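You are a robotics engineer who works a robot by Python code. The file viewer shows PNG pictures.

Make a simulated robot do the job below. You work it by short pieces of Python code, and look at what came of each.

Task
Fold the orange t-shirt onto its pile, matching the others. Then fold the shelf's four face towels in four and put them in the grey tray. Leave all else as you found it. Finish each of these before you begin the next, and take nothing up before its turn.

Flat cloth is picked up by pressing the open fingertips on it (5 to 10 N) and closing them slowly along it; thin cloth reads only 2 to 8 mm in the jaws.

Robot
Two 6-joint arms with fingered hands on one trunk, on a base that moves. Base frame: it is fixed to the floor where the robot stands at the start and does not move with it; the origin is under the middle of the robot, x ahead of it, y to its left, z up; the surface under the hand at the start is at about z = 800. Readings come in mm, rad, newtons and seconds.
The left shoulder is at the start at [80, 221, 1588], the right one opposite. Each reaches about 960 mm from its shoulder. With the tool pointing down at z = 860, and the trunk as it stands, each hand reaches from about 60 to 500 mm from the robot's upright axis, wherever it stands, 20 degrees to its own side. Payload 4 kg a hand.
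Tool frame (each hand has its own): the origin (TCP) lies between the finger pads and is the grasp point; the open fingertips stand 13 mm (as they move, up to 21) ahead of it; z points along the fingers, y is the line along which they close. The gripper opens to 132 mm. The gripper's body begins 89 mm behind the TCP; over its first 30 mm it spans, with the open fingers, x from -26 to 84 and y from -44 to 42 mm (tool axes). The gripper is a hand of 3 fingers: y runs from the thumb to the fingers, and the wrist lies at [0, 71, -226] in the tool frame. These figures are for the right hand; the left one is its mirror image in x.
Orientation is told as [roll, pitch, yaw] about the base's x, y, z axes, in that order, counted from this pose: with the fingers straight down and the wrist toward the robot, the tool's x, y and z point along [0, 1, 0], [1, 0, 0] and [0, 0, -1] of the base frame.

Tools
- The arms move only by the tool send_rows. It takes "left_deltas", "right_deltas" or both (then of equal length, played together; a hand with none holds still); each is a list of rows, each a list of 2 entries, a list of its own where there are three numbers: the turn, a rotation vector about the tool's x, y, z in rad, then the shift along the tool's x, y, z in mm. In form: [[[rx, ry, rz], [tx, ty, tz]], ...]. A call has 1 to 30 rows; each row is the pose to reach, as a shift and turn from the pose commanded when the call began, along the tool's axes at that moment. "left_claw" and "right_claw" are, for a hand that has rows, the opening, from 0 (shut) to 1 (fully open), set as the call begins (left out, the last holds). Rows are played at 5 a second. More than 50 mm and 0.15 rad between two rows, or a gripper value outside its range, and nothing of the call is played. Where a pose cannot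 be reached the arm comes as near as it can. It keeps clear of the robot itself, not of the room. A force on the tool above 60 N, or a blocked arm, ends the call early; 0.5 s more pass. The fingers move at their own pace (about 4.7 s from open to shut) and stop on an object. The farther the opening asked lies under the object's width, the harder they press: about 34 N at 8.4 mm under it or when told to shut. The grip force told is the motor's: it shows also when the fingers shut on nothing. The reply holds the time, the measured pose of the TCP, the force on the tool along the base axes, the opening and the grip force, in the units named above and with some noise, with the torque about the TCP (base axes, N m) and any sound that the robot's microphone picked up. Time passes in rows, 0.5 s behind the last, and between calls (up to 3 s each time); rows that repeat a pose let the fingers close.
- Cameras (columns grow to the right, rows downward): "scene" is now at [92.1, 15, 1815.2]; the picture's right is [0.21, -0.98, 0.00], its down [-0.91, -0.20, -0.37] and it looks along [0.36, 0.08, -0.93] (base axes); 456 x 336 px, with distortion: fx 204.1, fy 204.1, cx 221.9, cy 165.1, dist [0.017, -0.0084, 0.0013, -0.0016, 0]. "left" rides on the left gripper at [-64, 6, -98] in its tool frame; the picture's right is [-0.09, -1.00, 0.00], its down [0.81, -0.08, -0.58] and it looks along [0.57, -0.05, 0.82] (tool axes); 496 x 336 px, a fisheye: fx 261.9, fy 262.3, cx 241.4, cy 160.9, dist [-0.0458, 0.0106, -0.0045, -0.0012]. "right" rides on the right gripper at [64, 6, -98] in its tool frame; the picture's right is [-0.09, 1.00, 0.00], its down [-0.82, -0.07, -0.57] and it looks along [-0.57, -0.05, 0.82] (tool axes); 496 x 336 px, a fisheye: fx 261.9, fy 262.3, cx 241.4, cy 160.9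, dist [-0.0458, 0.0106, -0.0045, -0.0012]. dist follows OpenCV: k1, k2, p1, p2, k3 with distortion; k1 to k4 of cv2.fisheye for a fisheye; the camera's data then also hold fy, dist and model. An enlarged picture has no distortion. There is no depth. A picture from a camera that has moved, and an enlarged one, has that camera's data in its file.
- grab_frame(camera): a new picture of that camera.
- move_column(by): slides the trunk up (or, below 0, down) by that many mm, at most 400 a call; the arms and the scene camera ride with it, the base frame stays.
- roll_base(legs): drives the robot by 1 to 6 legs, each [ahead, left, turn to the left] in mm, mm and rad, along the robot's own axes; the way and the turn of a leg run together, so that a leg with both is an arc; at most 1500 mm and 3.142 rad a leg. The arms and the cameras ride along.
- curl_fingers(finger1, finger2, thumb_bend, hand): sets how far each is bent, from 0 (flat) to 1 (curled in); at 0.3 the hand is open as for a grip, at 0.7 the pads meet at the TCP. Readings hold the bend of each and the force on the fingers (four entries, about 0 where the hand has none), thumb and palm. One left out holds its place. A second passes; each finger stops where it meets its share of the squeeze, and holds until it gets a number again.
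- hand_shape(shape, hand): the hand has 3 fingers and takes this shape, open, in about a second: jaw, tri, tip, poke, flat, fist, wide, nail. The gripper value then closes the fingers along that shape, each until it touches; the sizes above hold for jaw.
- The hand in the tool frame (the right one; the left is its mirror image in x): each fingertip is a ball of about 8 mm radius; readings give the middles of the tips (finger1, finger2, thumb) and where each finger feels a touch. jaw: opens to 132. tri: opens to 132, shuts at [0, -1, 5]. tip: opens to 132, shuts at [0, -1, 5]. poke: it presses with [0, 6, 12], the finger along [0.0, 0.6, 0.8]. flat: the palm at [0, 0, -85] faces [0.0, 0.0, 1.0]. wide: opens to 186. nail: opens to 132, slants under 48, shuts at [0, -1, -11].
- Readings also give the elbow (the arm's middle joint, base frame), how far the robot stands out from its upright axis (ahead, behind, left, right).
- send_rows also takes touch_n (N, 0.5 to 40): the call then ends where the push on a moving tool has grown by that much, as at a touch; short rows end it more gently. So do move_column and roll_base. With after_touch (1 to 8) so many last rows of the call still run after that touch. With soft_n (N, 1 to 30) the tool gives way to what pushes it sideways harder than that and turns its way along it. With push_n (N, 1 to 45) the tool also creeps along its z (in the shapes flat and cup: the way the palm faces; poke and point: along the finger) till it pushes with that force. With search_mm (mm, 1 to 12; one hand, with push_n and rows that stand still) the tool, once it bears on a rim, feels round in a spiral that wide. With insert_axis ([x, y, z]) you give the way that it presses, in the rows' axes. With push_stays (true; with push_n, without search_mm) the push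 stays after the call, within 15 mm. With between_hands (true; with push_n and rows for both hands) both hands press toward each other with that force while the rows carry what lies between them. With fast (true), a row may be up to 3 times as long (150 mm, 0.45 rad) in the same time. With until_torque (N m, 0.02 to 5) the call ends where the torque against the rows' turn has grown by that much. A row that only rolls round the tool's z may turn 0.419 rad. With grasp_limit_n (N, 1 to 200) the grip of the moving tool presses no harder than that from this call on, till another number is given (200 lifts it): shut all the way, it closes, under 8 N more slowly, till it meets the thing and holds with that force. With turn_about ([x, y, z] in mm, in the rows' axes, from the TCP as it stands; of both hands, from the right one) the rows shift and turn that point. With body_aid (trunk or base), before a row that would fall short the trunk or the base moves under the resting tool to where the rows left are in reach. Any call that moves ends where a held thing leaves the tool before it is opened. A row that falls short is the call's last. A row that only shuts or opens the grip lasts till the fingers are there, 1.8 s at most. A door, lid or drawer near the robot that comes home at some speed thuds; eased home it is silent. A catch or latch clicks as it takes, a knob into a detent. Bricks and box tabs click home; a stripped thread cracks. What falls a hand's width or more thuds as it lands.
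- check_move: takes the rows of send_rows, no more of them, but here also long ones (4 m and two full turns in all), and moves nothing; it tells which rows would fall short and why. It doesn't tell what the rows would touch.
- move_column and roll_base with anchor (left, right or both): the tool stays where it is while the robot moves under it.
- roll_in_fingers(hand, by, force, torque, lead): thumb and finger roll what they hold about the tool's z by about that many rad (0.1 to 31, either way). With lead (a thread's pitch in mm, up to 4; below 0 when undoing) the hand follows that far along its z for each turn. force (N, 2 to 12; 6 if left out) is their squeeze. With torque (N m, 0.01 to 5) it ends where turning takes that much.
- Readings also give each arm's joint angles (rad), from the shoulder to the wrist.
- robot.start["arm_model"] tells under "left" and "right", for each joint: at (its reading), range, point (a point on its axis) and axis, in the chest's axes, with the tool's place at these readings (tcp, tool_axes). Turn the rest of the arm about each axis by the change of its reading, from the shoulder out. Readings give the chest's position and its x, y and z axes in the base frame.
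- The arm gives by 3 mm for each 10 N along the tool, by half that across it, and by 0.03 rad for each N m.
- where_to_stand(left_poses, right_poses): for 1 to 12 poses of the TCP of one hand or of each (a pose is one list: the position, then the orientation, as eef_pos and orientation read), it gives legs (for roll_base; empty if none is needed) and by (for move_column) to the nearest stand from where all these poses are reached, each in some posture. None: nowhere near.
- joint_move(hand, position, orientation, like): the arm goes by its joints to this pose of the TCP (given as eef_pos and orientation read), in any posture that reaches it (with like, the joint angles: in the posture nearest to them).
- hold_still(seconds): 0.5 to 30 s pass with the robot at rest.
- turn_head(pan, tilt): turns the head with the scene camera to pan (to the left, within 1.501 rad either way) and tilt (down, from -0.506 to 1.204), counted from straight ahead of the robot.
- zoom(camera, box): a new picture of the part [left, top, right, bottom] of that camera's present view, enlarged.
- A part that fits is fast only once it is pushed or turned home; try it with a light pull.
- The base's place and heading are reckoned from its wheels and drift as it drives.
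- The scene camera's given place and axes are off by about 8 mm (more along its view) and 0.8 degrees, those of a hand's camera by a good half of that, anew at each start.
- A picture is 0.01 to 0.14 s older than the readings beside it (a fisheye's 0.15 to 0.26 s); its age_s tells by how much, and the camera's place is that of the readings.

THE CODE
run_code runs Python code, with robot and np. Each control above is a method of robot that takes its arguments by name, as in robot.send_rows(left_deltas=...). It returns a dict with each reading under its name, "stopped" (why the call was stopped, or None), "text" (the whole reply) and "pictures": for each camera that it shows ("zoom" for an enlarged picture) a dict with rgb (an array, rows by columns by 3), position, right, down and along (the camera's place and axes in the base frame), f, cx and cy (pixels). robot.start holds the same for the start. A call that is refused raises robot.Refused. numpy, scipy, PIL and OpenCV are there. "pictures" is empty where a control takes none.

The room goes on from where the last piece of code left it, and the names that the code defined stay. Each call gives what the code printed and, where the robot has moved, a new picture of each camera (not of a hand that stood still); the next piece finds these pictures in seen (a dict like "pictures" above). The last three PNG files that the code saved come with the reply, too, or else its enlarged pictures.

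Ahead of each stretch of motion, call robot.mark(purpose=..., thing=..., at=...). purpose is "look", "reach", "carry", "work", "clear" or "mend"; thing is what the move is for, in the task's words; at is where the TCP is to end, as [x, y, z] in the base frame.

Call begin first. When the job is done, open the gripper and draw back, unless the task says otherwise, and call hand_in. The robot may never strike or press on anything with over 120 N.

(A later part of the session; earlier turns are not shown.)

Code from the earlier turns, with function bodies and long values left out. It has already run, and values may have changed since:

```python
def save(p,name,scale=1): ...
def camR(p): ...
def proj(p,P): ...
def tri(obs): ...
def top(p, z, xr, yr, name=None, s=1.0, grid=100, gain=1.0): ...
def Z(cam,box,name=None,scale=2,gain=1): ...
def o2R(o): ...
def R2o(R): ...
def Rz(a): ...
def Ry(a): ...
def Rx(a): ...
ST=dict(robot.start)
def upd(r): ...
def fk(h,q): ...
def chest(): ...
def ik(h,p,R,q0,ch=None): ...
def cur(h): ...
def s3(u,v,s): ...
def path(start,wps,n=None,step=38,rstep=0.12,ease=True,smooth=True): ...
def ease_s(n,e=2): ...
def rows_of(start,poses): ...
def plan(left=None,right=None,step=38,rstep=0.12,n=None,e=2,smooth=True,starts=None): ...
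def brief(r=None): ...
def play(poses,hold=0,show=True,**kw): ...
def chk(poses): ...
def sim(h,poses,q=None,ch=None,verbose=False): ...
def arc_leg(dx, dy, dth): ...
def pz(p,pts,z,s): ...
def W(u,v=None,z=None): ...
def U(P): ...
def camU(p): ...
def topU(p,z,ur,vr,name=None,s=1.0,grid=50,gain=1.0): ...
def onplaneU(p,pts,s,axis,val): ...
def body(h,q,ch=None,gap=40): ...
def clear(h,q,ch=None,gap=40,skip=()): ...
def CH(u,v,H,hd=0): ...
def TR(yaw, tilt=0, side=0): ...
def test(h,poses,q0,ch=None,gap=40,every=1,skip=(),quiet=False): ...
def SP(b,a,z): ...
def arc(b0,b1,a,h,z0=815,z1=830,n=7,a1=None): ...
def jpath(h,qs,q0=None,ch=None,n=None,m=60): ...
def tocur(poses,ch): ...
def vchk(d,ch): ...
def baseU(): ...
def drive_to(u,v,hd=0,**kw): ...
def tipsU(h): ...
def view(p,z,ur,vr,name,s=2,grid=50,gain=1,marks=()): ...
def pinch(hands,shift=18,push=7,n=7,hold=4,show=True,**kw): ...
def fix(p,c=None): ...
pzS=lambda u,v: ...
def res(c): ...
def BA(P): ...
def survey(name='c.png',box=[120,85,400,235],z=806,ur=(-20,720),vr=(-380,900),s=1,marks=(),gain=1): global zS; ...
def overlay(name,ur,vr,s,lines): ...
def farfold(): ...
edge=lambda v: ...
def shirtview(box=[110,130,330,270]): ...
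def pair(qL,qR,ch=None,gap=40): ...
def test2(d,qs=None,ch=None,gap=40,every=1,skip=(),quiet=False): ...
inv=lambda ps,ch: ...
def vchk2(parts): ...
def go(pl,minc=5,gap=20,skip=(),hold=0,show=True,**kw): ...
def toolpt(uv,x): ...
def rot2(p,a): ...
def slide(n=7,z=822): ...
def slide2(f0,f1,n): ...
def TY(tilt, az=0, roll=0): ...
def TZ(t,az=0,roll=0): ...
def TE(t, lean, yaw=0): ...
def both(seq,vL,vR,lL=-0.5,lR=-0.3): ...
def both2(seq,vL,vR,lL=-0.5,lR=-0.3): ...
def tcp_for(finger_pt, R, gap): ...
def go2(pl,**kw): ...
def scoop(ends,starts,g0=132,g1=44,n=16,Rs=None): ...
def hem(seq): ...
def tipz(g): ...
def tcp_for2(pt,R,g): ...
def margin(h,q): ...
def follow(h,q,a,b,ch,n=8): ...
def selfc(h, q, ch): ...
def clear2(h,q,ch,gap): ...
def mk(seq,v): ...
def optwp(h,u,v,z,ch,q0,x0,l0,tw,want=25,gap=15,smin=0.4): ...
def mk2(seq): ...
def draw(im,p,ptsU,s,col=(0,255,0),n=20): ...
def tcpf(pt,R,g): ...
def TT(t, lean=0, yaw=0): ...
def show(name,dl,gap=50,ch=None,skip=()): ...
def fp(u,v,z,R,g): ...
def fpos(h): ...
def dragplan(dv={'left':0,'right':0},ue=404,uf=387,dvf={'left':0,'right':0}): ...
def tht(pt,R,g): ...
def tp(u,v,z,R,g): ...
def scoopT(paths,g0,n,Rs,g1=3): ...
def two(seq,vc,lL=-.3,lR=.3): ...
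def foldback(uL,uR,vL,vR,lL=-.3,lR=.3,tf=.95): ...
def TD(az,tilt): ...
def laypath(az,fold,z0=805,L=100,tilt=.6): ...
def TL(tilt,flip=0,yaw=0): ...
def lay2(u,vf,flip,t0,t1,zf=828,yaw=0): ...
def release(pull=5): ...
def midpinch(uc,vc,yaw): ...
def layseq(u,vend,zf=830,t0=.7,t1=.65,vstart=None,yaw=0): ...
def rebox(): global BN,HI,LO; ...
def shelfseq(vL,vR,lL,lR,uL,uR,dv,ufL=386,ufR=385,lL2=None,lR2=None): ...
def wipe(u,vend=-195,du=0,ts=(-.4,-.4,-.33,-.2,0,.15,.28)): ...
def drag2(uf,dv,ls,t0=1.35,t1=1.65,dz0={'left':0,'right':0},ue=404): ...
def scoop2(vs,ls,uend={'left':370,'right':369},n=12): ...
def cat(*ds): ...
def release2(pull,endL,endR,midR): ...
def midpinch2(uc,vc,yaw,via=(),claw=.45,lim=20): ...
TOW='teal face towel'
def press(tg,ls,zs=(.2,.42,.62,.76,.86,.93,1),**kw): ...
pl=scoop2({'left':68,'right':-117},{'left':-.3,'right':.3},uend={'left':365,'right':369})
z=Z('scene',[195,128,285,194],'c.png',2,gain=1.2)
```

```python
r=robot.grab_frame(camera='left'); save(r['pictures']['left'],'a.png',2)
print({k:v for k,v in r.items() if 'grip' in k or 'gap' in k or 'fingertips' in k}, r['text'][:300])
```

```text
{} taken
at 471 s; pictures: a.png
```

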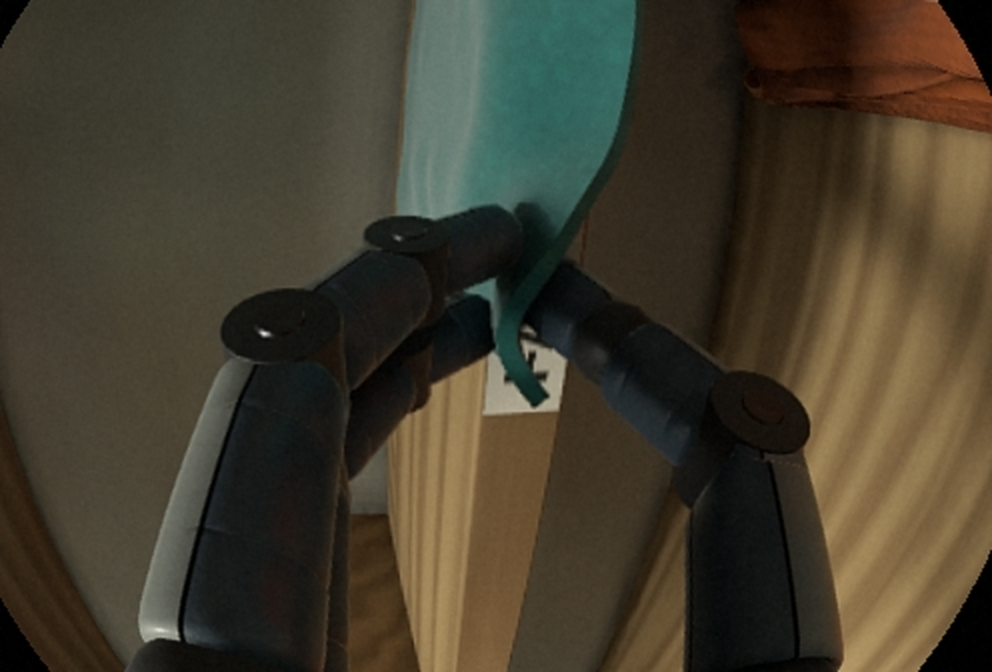

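```python
p,R=cur('left')
r=play({'left':[(p,R)]*2},left_claw=0,grasp_limit_n=12,show=False)
print(tipsU('left').round(),ST['left_finger_gap'],ST['left_grip_force'],ST['left_finger forces'],ST['left_bend'],ST['right_grip_force'])
```

```text
[[ 367.   54. 1171.]
 [ 374.   78. 1172.]
 [ 366.   68. 1157.]] 0.0 12.3 [0.0, 0.0, 0.0, 0.0, 0.1, 0.0] [0.71, 0.7, 0.7] 11.3
at 472 s; pictures: scene
```

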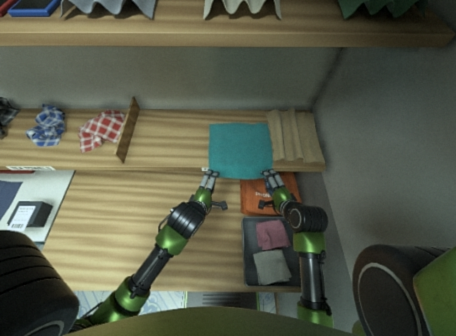

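```python
VC=134
wp=cat(two([(350,1168,1.27,186)],35),two([(320,1156,1.1,188)],98),two([(286,1118,.88,190)],128),two([(272,1058,.72,191)],VC))
pl=plan(**wp,step=24,rstep=.09,e=3)
robot.mark(purpose='carry',thing=TOW,at=list(pl['right'][-1][0]))
r=go2(pl,gap=5,minc=3,show=False)
print(U(cur('left')[0]).round(),U(cur('right')[0]).round(),ST['left_wrist_force'],ST['right_wrist_force'],ST['left_grip_force'],ST['right_grip_force'])
```

```text
rows 14 clear (20, 'fing', 'shelf', 'right', 0) ikerr 0.0 reach True
[ 272.  229. 1058.] [ 271.   38. 1058.] [0.0, 0.0, 0.9] [0.0, 0.2, -0.1] 12.8 12.3
at 475 s; pictures: scene, right, left
```

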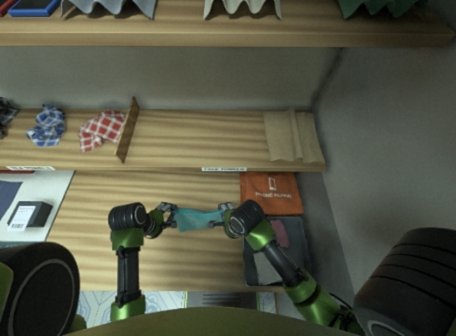

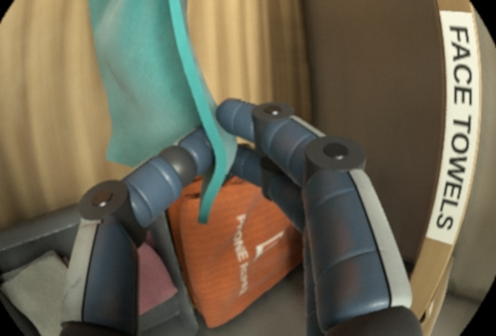

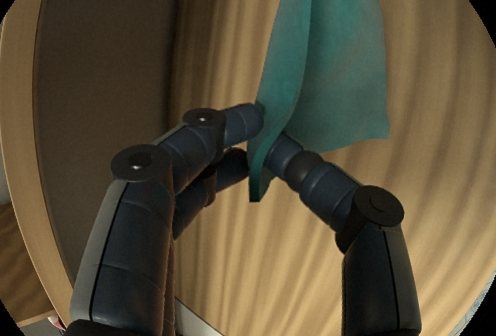

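```python
z=Z('scene',[150,150,260,260],'c.png',2,gain=1.2)
r=robot.grab_frame(camera='right'); save(r['pictures']['right'],'b.png',1)
r=robot.grab_frame(camera='left'); save(r['pictures']['left'],'a.png',1)
```

```text
at 478 s; pictures: c.png, b.png, a.png
```

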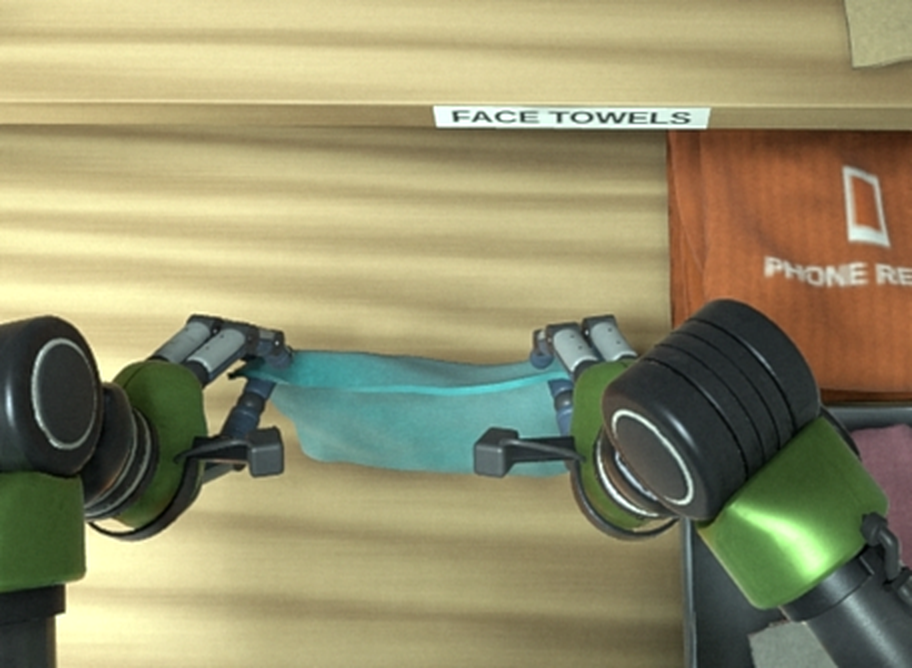

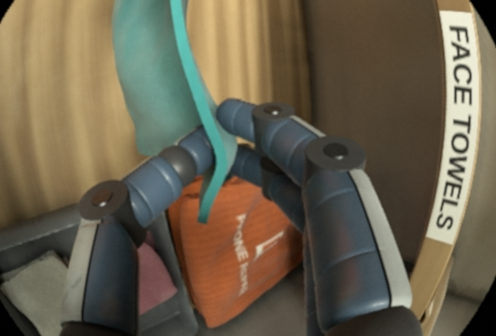

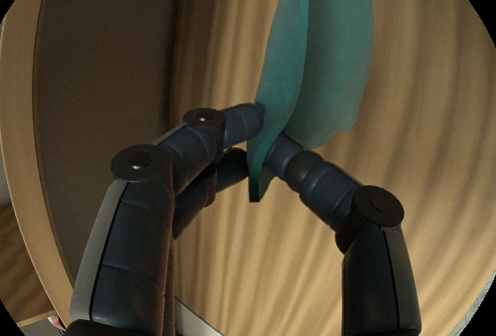

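```python
VC=140
wp=cat(two([(276,1043,.72,193)],138),two([(292,1026,.72,195),(320,998,.72,196),(356,960,.72,196),(390,920,.72,196)],VC))
pl=plan(**wp,step=20,e=2)
robot.mark(purpose='work',thing=TOW,at=list(pl['right'][-1][0]))
r=go2(pl,gap=5,minc=3,show=False)
print(U(cur('left')[0]).round(),U(cur('right')[0]).round(),ST['left_wrist_force'],ST['right_wrist_force'])
z=Z('scene',[150,160,260,250],'c.png',2)
view(fix(z),804,(200,450),(-30,320),'b.png',s=2.6,grid=25)
```

```text
rows 12 clear (37, 'upper', 'right', 'right', 0) ikerr 0.0 reach True
[390. 237. 920.] [389.  42. 920.] [0.2, 0.2, 0.1] [0.3, 0.0, -0.4]
at 483 s; pictures: scene, right, left, c.png, b.png
```

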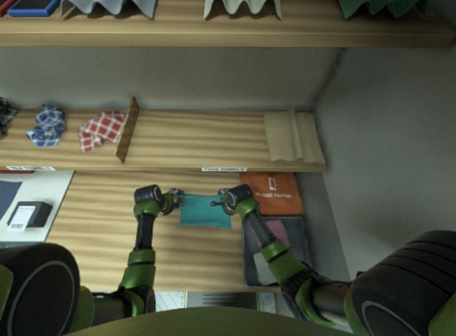

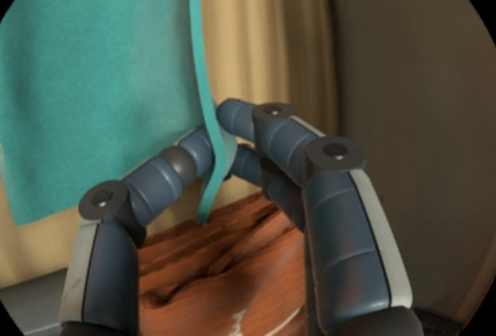

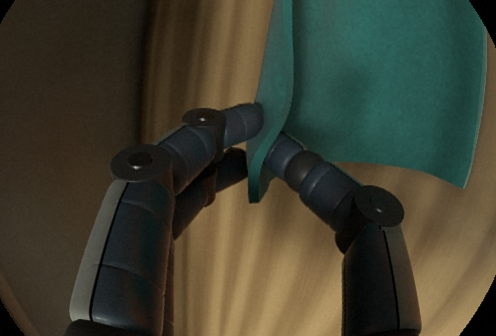

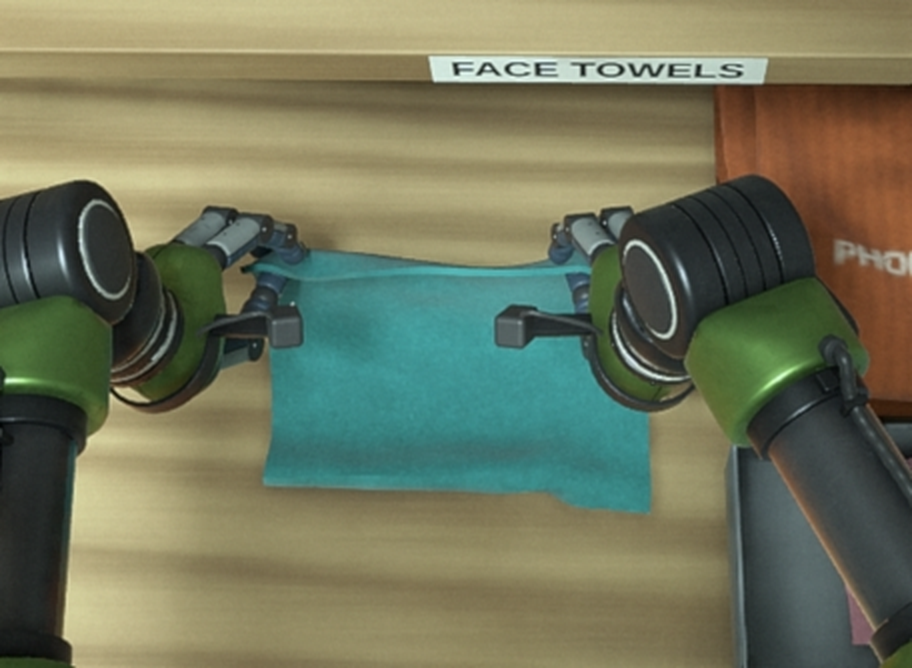

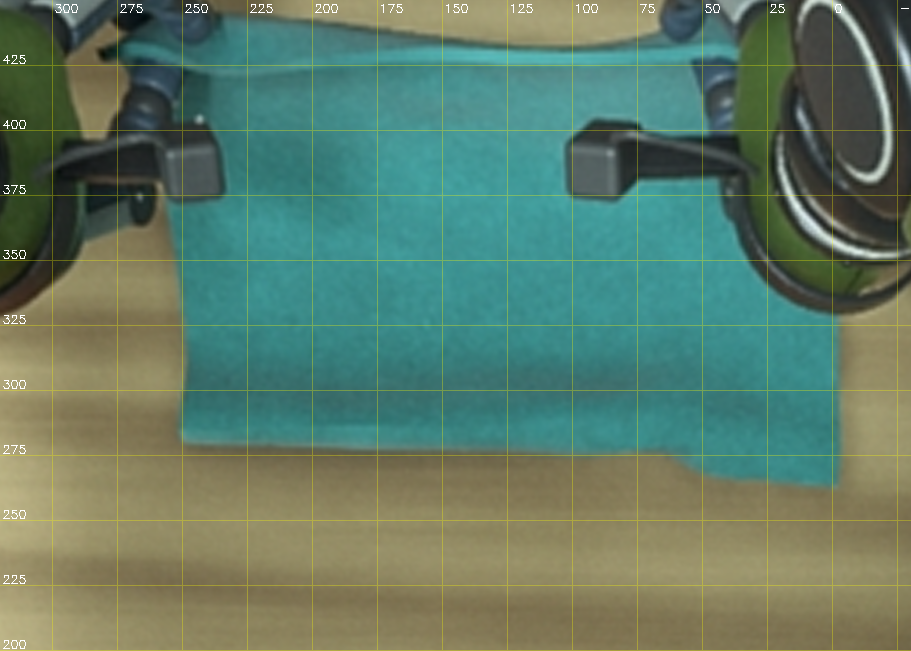

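```python
z=Z('scene',[176,205,238,240],'c.png',2,gain=1.5)
zl=Z('left',[340,40,496,220],'a.png',2,gain=2.2)
zr=Z('right',[0,60,150,250],'b.png',2,gain=1.3)
```

```text
at 483 s; pictures: c.png, a.png, b.png
```

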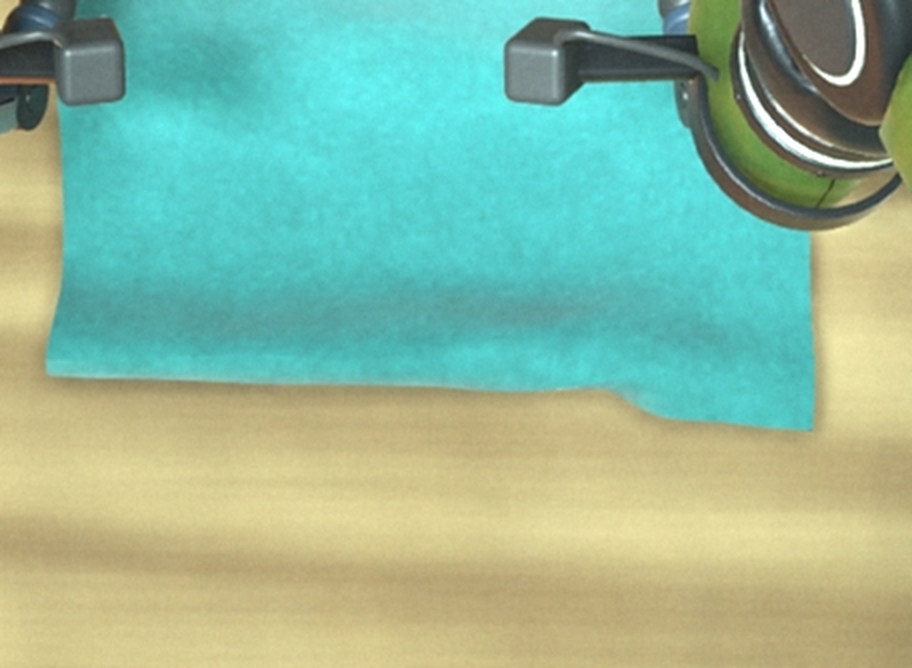

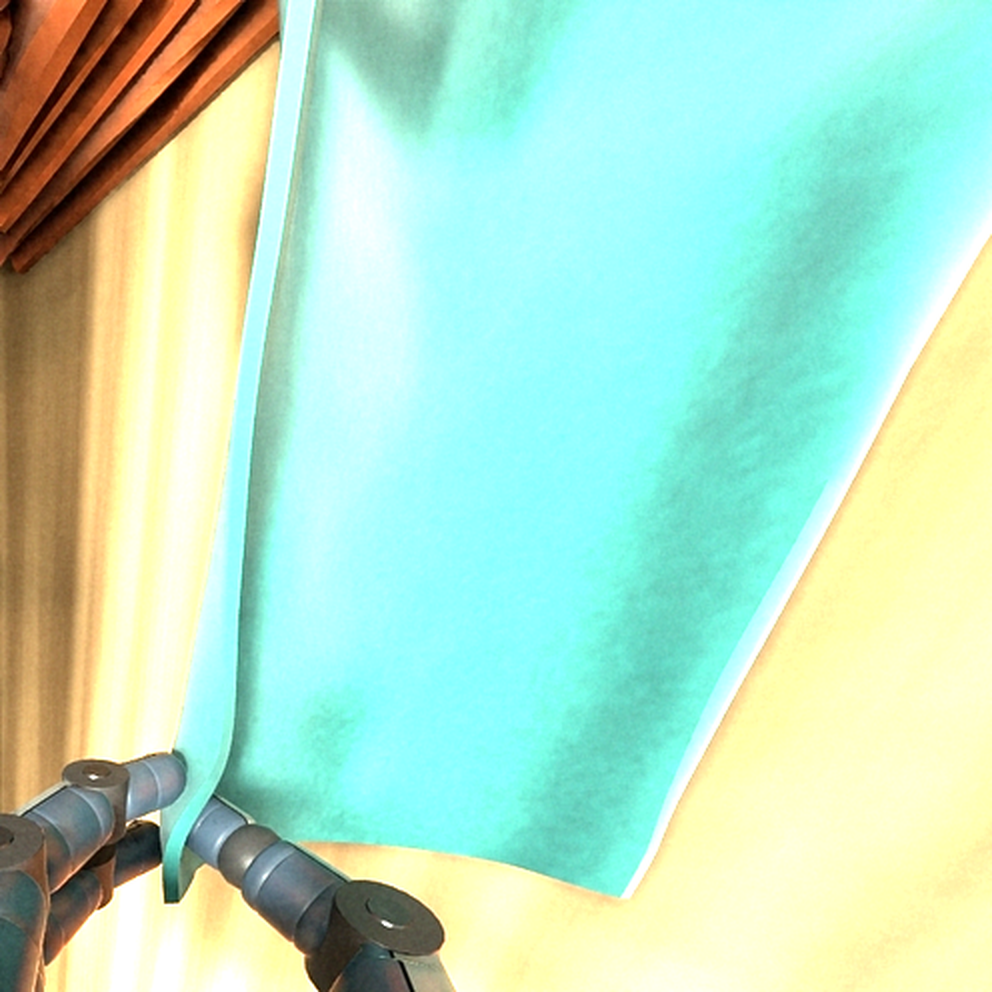

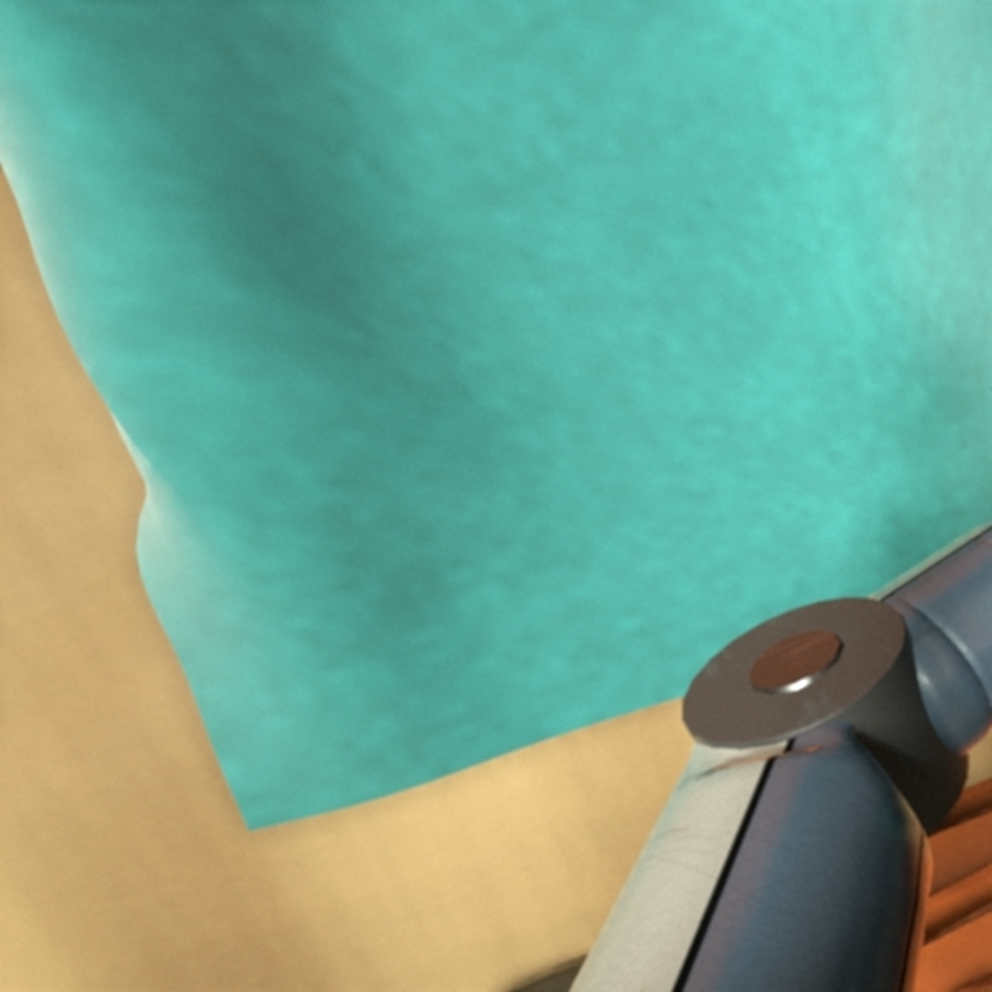

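```python
wp=two([(358,966,.72,196),(318,1010,.72,196),(280,1042,.72,196),(258,1052,.72,196)],VC)
pl=plan(**wp,step=22,e=3)
robot.mark(purpose='mend',thing=TOW,at=list(pl['right'][-1][0]))
r=go2(pl,gap=5,minc=3,show=False)
print(U(cur('left')[0]).round(),U(cur('right')[0]).round())
```

```text
rows 12 clear (26, 'upper', 'right', 'right', 11) ikerr 0.0 reach True
[ 257.  237. 1052.] [ 257.   42. 1052.]
at 486 s; pictures: scene, right, left
```

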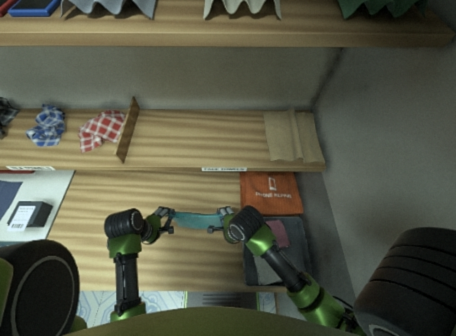

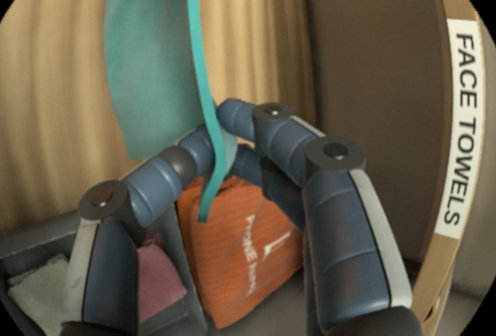

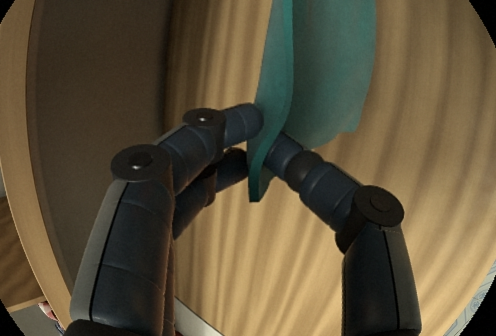

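```python
z=Z('scene',[165,195,245,255],'c.png',2,gain=1.2)
pr=robot.grab_frame(camera='right')['pictures']['right']; save(pr,'b.png',2)
pL=robot.grab_frame(camera='left')['pictures']['left']; save(pL,'a.png',2)
```

```text
at 487 s; pictures: c.png, b.png, a.png
```

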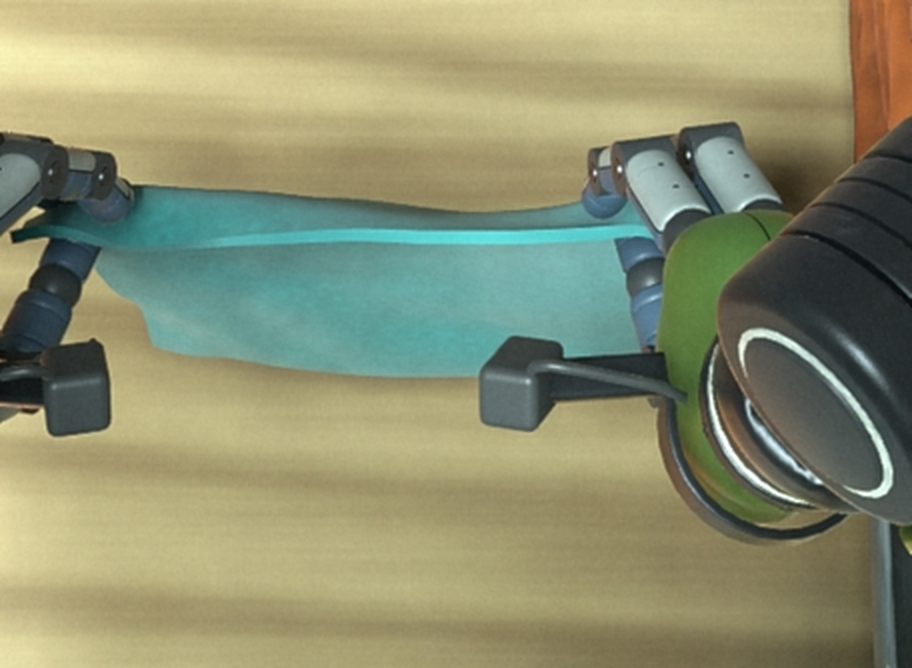

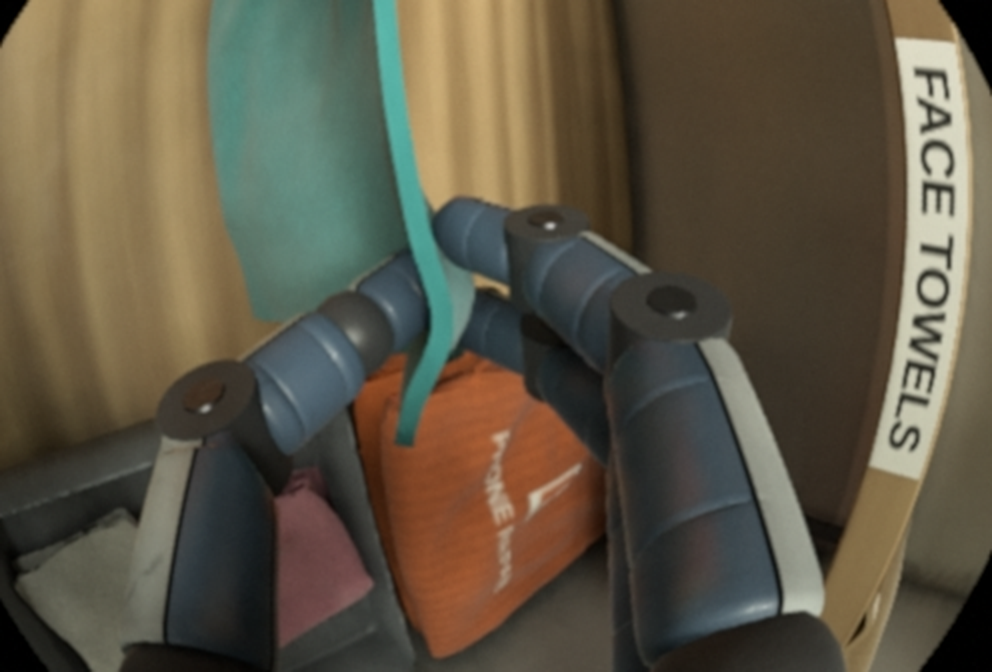

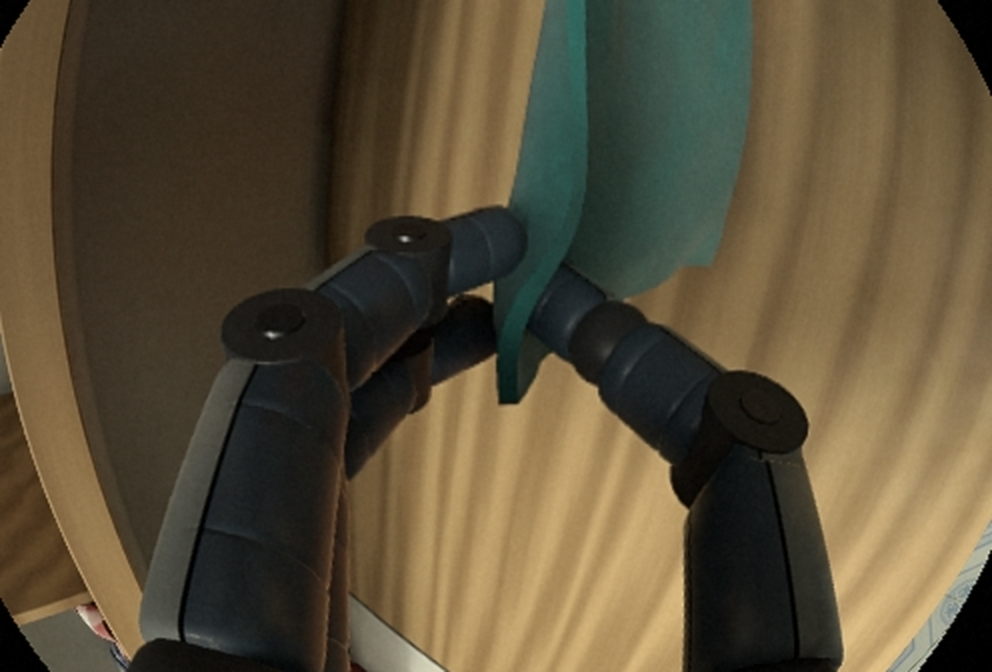

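```python
X,e=tri([(fix(z),s3(155,345,2)),(pL,s3(712,265,2))]); print(U(X).round(),np.round(e,1))
X,e=tri([(fix(z),s3(143,308,2)),(pL,s3(678,268,2))]); print(U(X).round(),np.round(e,1))
for zz in (801,815,830):
    print(zz,'scene',onplaneU(fix(z),[(155,345),(240,360),(350,375),(470,377)],2,2,zz).round()[:,:2].tolist())
    print('   L',onplaneU(pL,[(712,265),(735,170),(750,50)],2,2,zz).round()[:,:2].tolist())
    print('   R',onplaneU(pr,[(257,318),(225,220),(210,100)],2,2,zz).round()[:,:2].tolist())
zl=Z('left',[290,0,420,160],'a.png',2,gain=1.2)
zr=Z('right',[70,0,200,175],'b.png',2,gain=1.2)
```

```text
[264. 248. 838.] [4. 4.]
[286. 257. 825.] [0.9 0.9]
801 scene [[277.0, 255.0], [271.0, 218.0], [264.0, 170.0], [264.0, 118.0]]
   L [[269.0, 254.0], [262.0, 189.0], [258.0, 106.0]]
   R [[264.0, -7.0], [254.0, 61.0], [252.0, 140.0]]
815 scene [[274.0, 253.0], [267.0, 215.0], [261.0, 168.0], [261.0, 117.0]]
   L [[265.0, 252.0], [259.0, 190.0], [255.0, 111.0]]
   R [[261.0, -4.0], [251.0, 61.0], [250.0, 138.0]]
830 scene [[270.0, 249.0], [264.0, 213.0], [258.0, 166.0], [257.0, 116.0]]
   L [[262.0, 250.0], [256.0, 191.0], [252.0, 115.0]]
   R [[257.0, -1.0], [248.0, 62.0], [247.0, 135.0]]
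at 487 s; pictures: a.png, b.png
```

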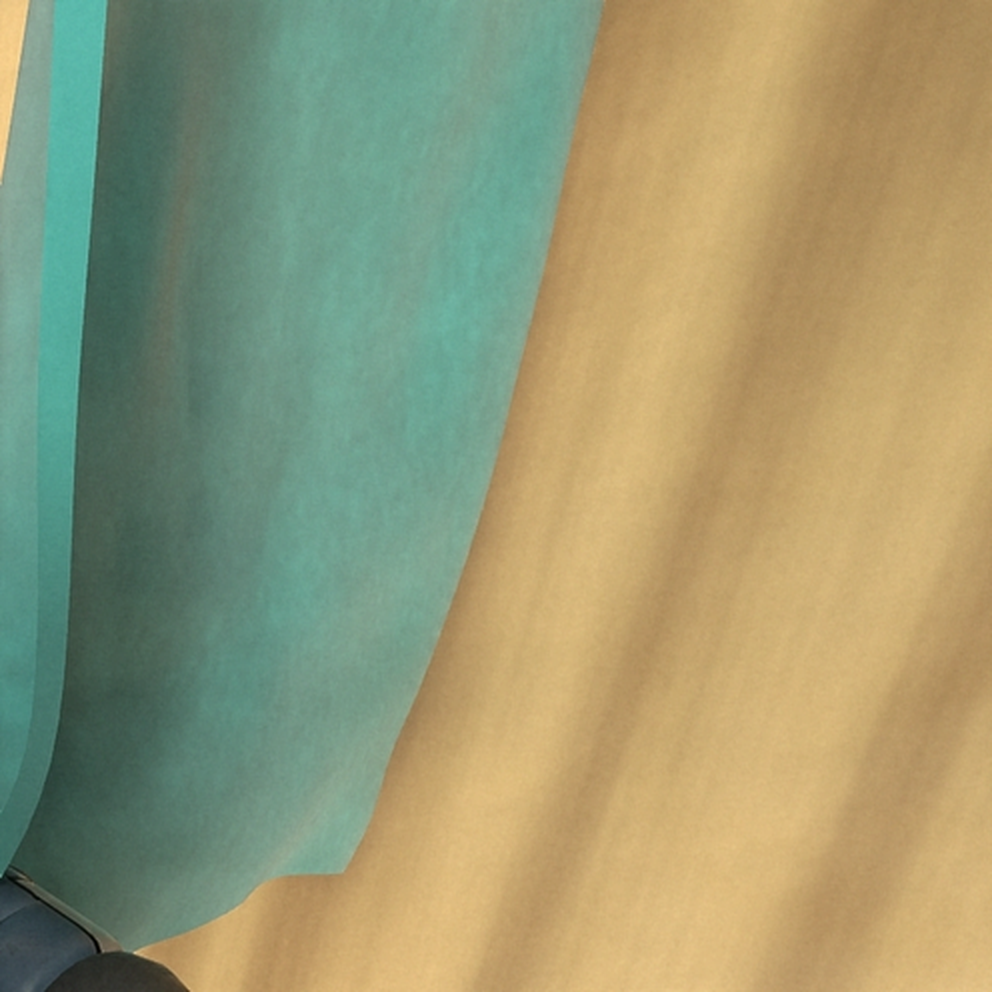

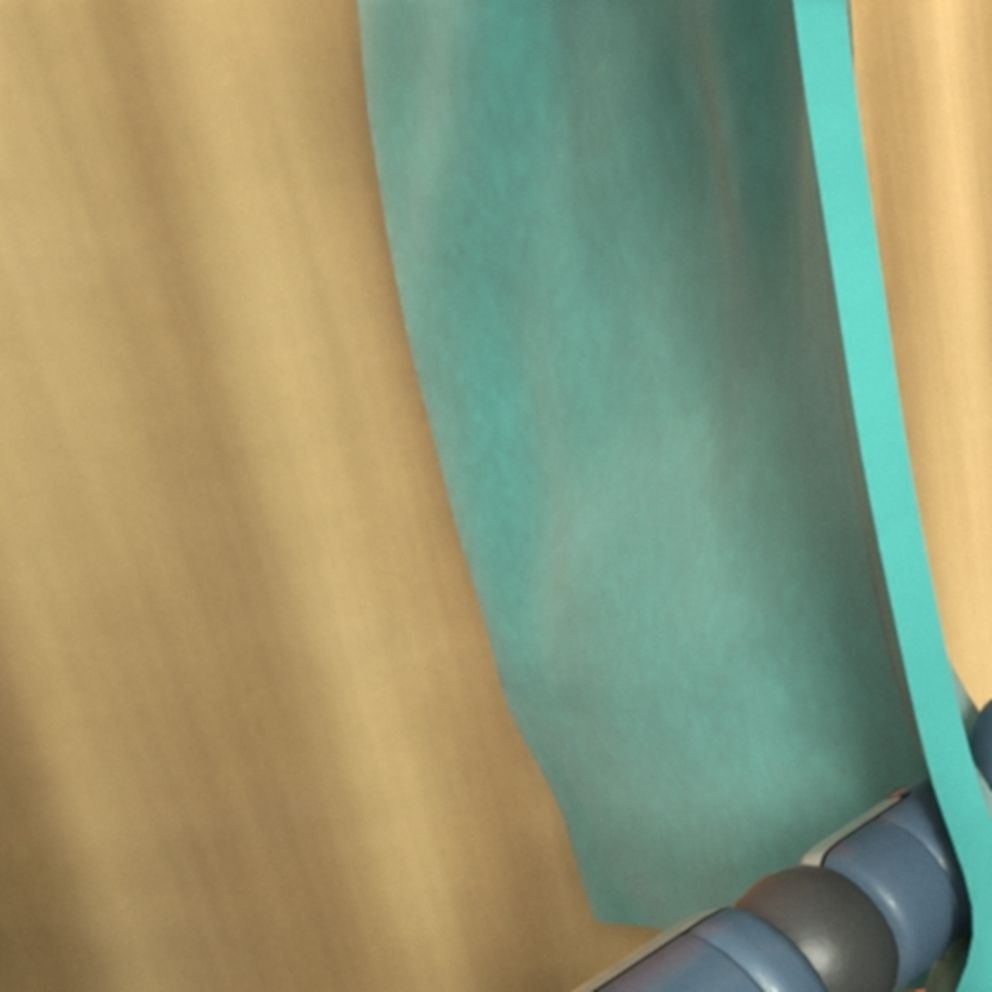

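```python
wp=two([(248,1078,.72,197)],VC)
pl=plan(**wp,n=4)
r=go2(pl,gap=5,minc=3,show=False)
z=Z('scene',[165,195,245,255],'c.png',2,gain=1.2)
zl=Z('left',[290,0,420,160],'a.png',1,gain=1.2)
zr=Z('right',[70,0,200,175],'b.png',1,gain=1.2)
```

```text
rows 4 clear (22, 'upper', 'right', 'right', 2) ikerr 0.0 reach True
at 489 s; pictures: scene, right, left, c.png, a.png, b.png
```

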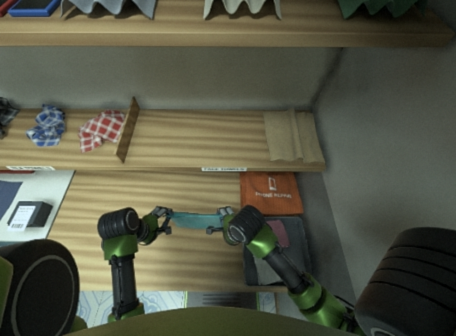

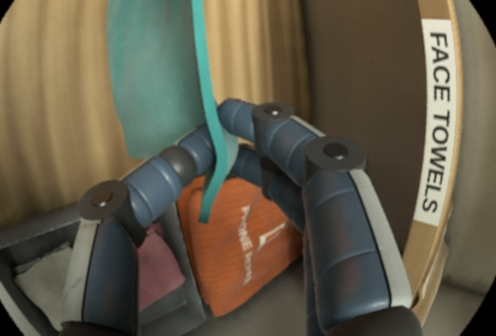

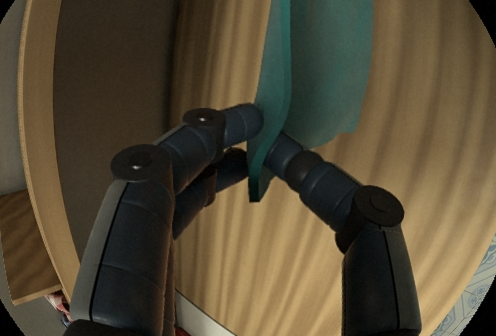

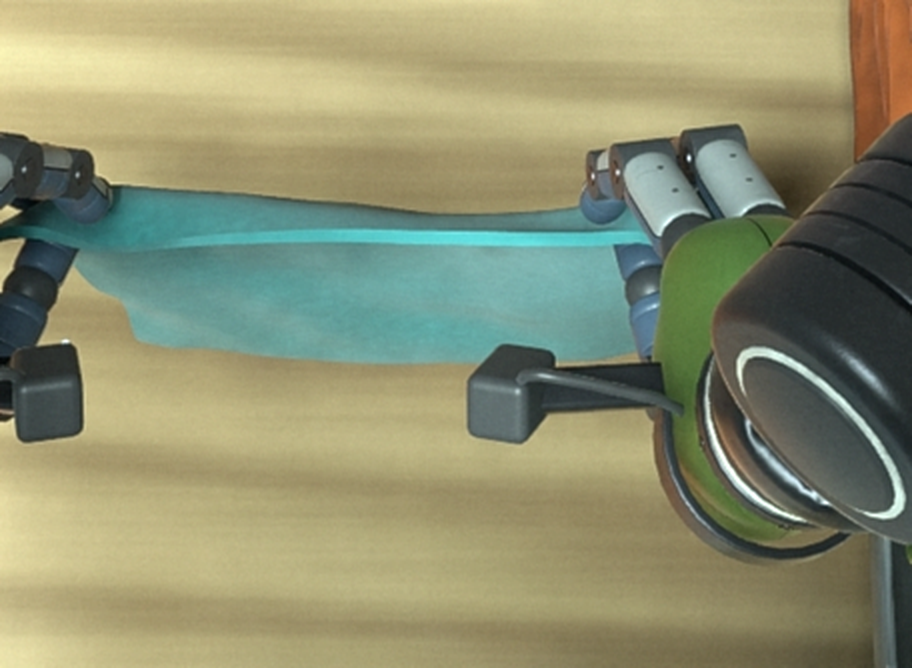

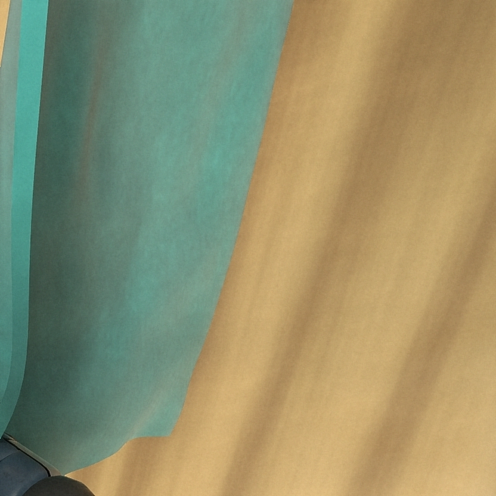

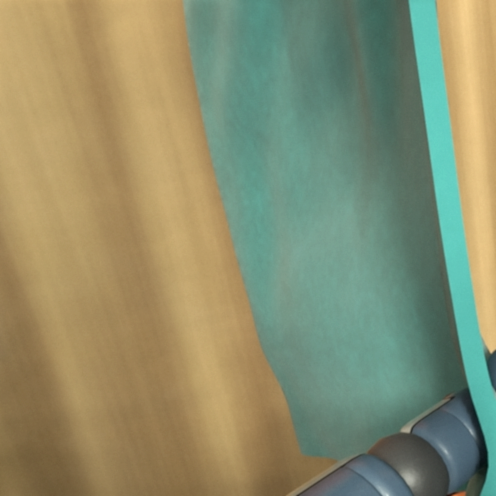

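```python
pl=two([(u,z,.72,196) for u,z in ((248,1072),(248,1060),(250,1050),(254,1046),(280,1037),(314,1025),(344,1008),(368,985),(386,959),(397,936),(402,923),(403,919))],VC)
robot.mark(purpose='work',thing=TOW,at=list(pl['right'][-1][0]))
r=go2(pl,gap=5,minc=3,show=False)
z=Z('scene',[150,160,260,250],'c.png',2)
view(fix(z),804,(200,450),(-30,320),'b.png',s=2.6,grid=25)
```

```text
rows 12 clear (20, 'upper', 'right', 'right', 1) ikerr 0.0 reach True
at 493 s; pictures: scene, right, left, c.png, b.png
```

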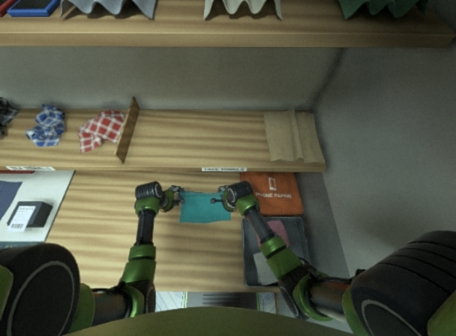

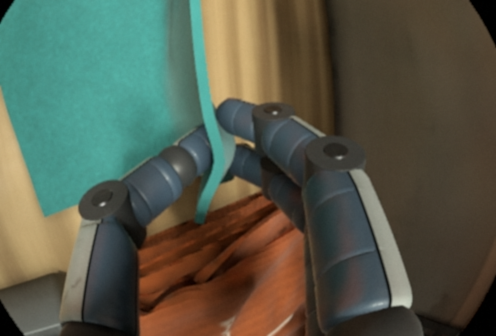

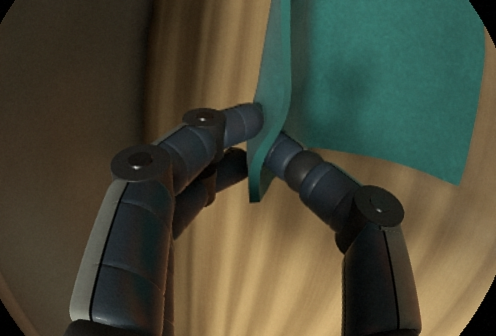

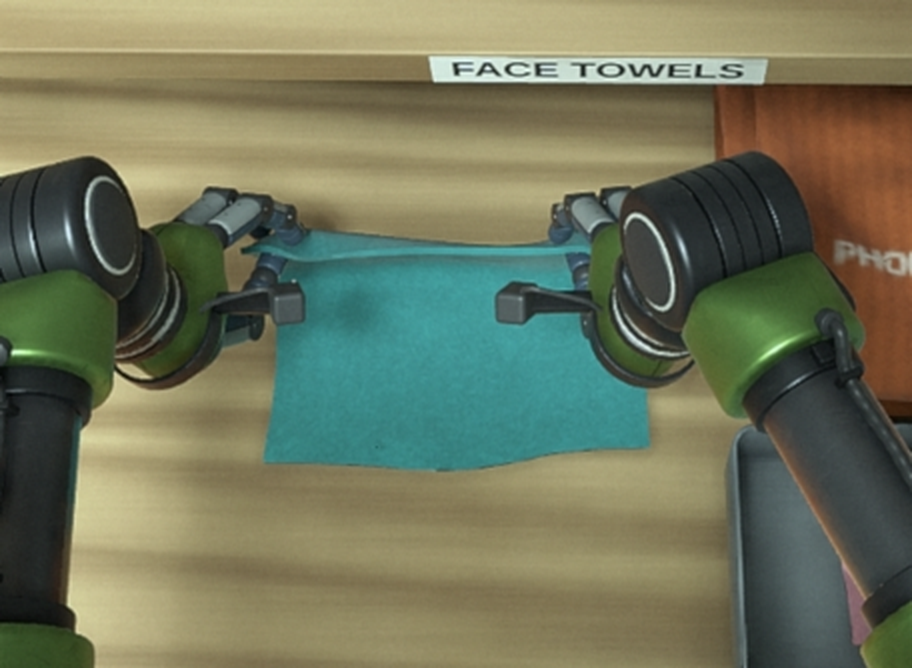

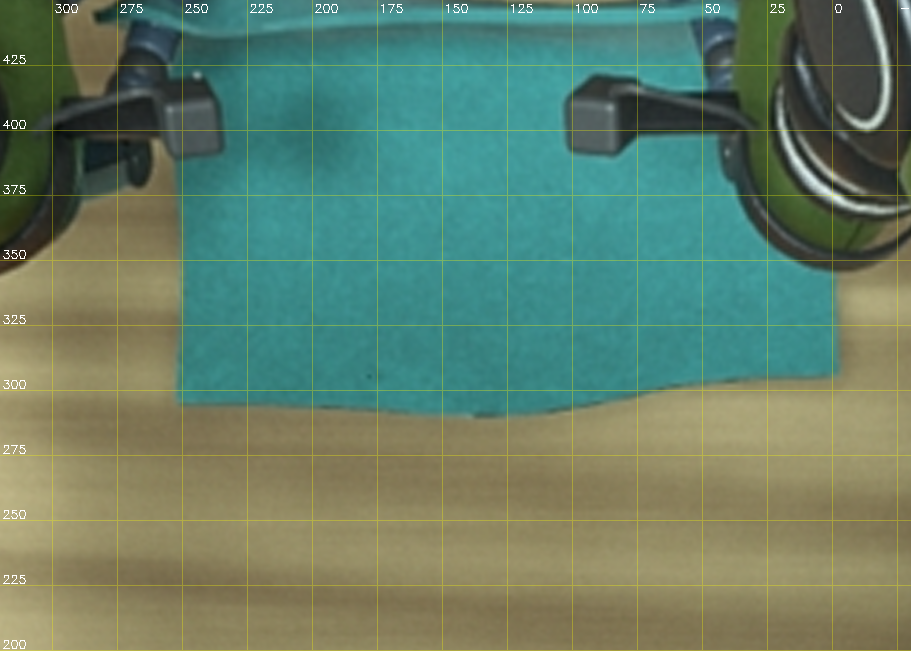

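```python
wp=foldback(308,326,229,33)
pl=plan(**wp,step=17,e=2)
robot.mark(purpose='work',thing=TOW,at=list(pl['right'][-1][0]))
r=go2(pl,gap=5,minc=3,show=False)
print(U(cur('left')[0]).round(),U(cur('right')[0]).round(),ST['left_wrist_force'],ST['right_wrist_force'])
z=Z('scene',[160,170,250,240],'c.png',2,gain=1.2)
view(fix(z),806,(230,480),(-30,320),'b.png',s=2.6,grid=25,gain=1.2)
```

```text
rows 11 clear (8, 'flange', 'trayL', 'right', 10) ikerr 0.0 reach True
[308. 228. 824.] [326.  33. 824.] [0.8, 0.7, 1.8] [-0.2, -0.5, 1.6]
at 496 s; pictures: scene, right, left, c.png, b.png
```

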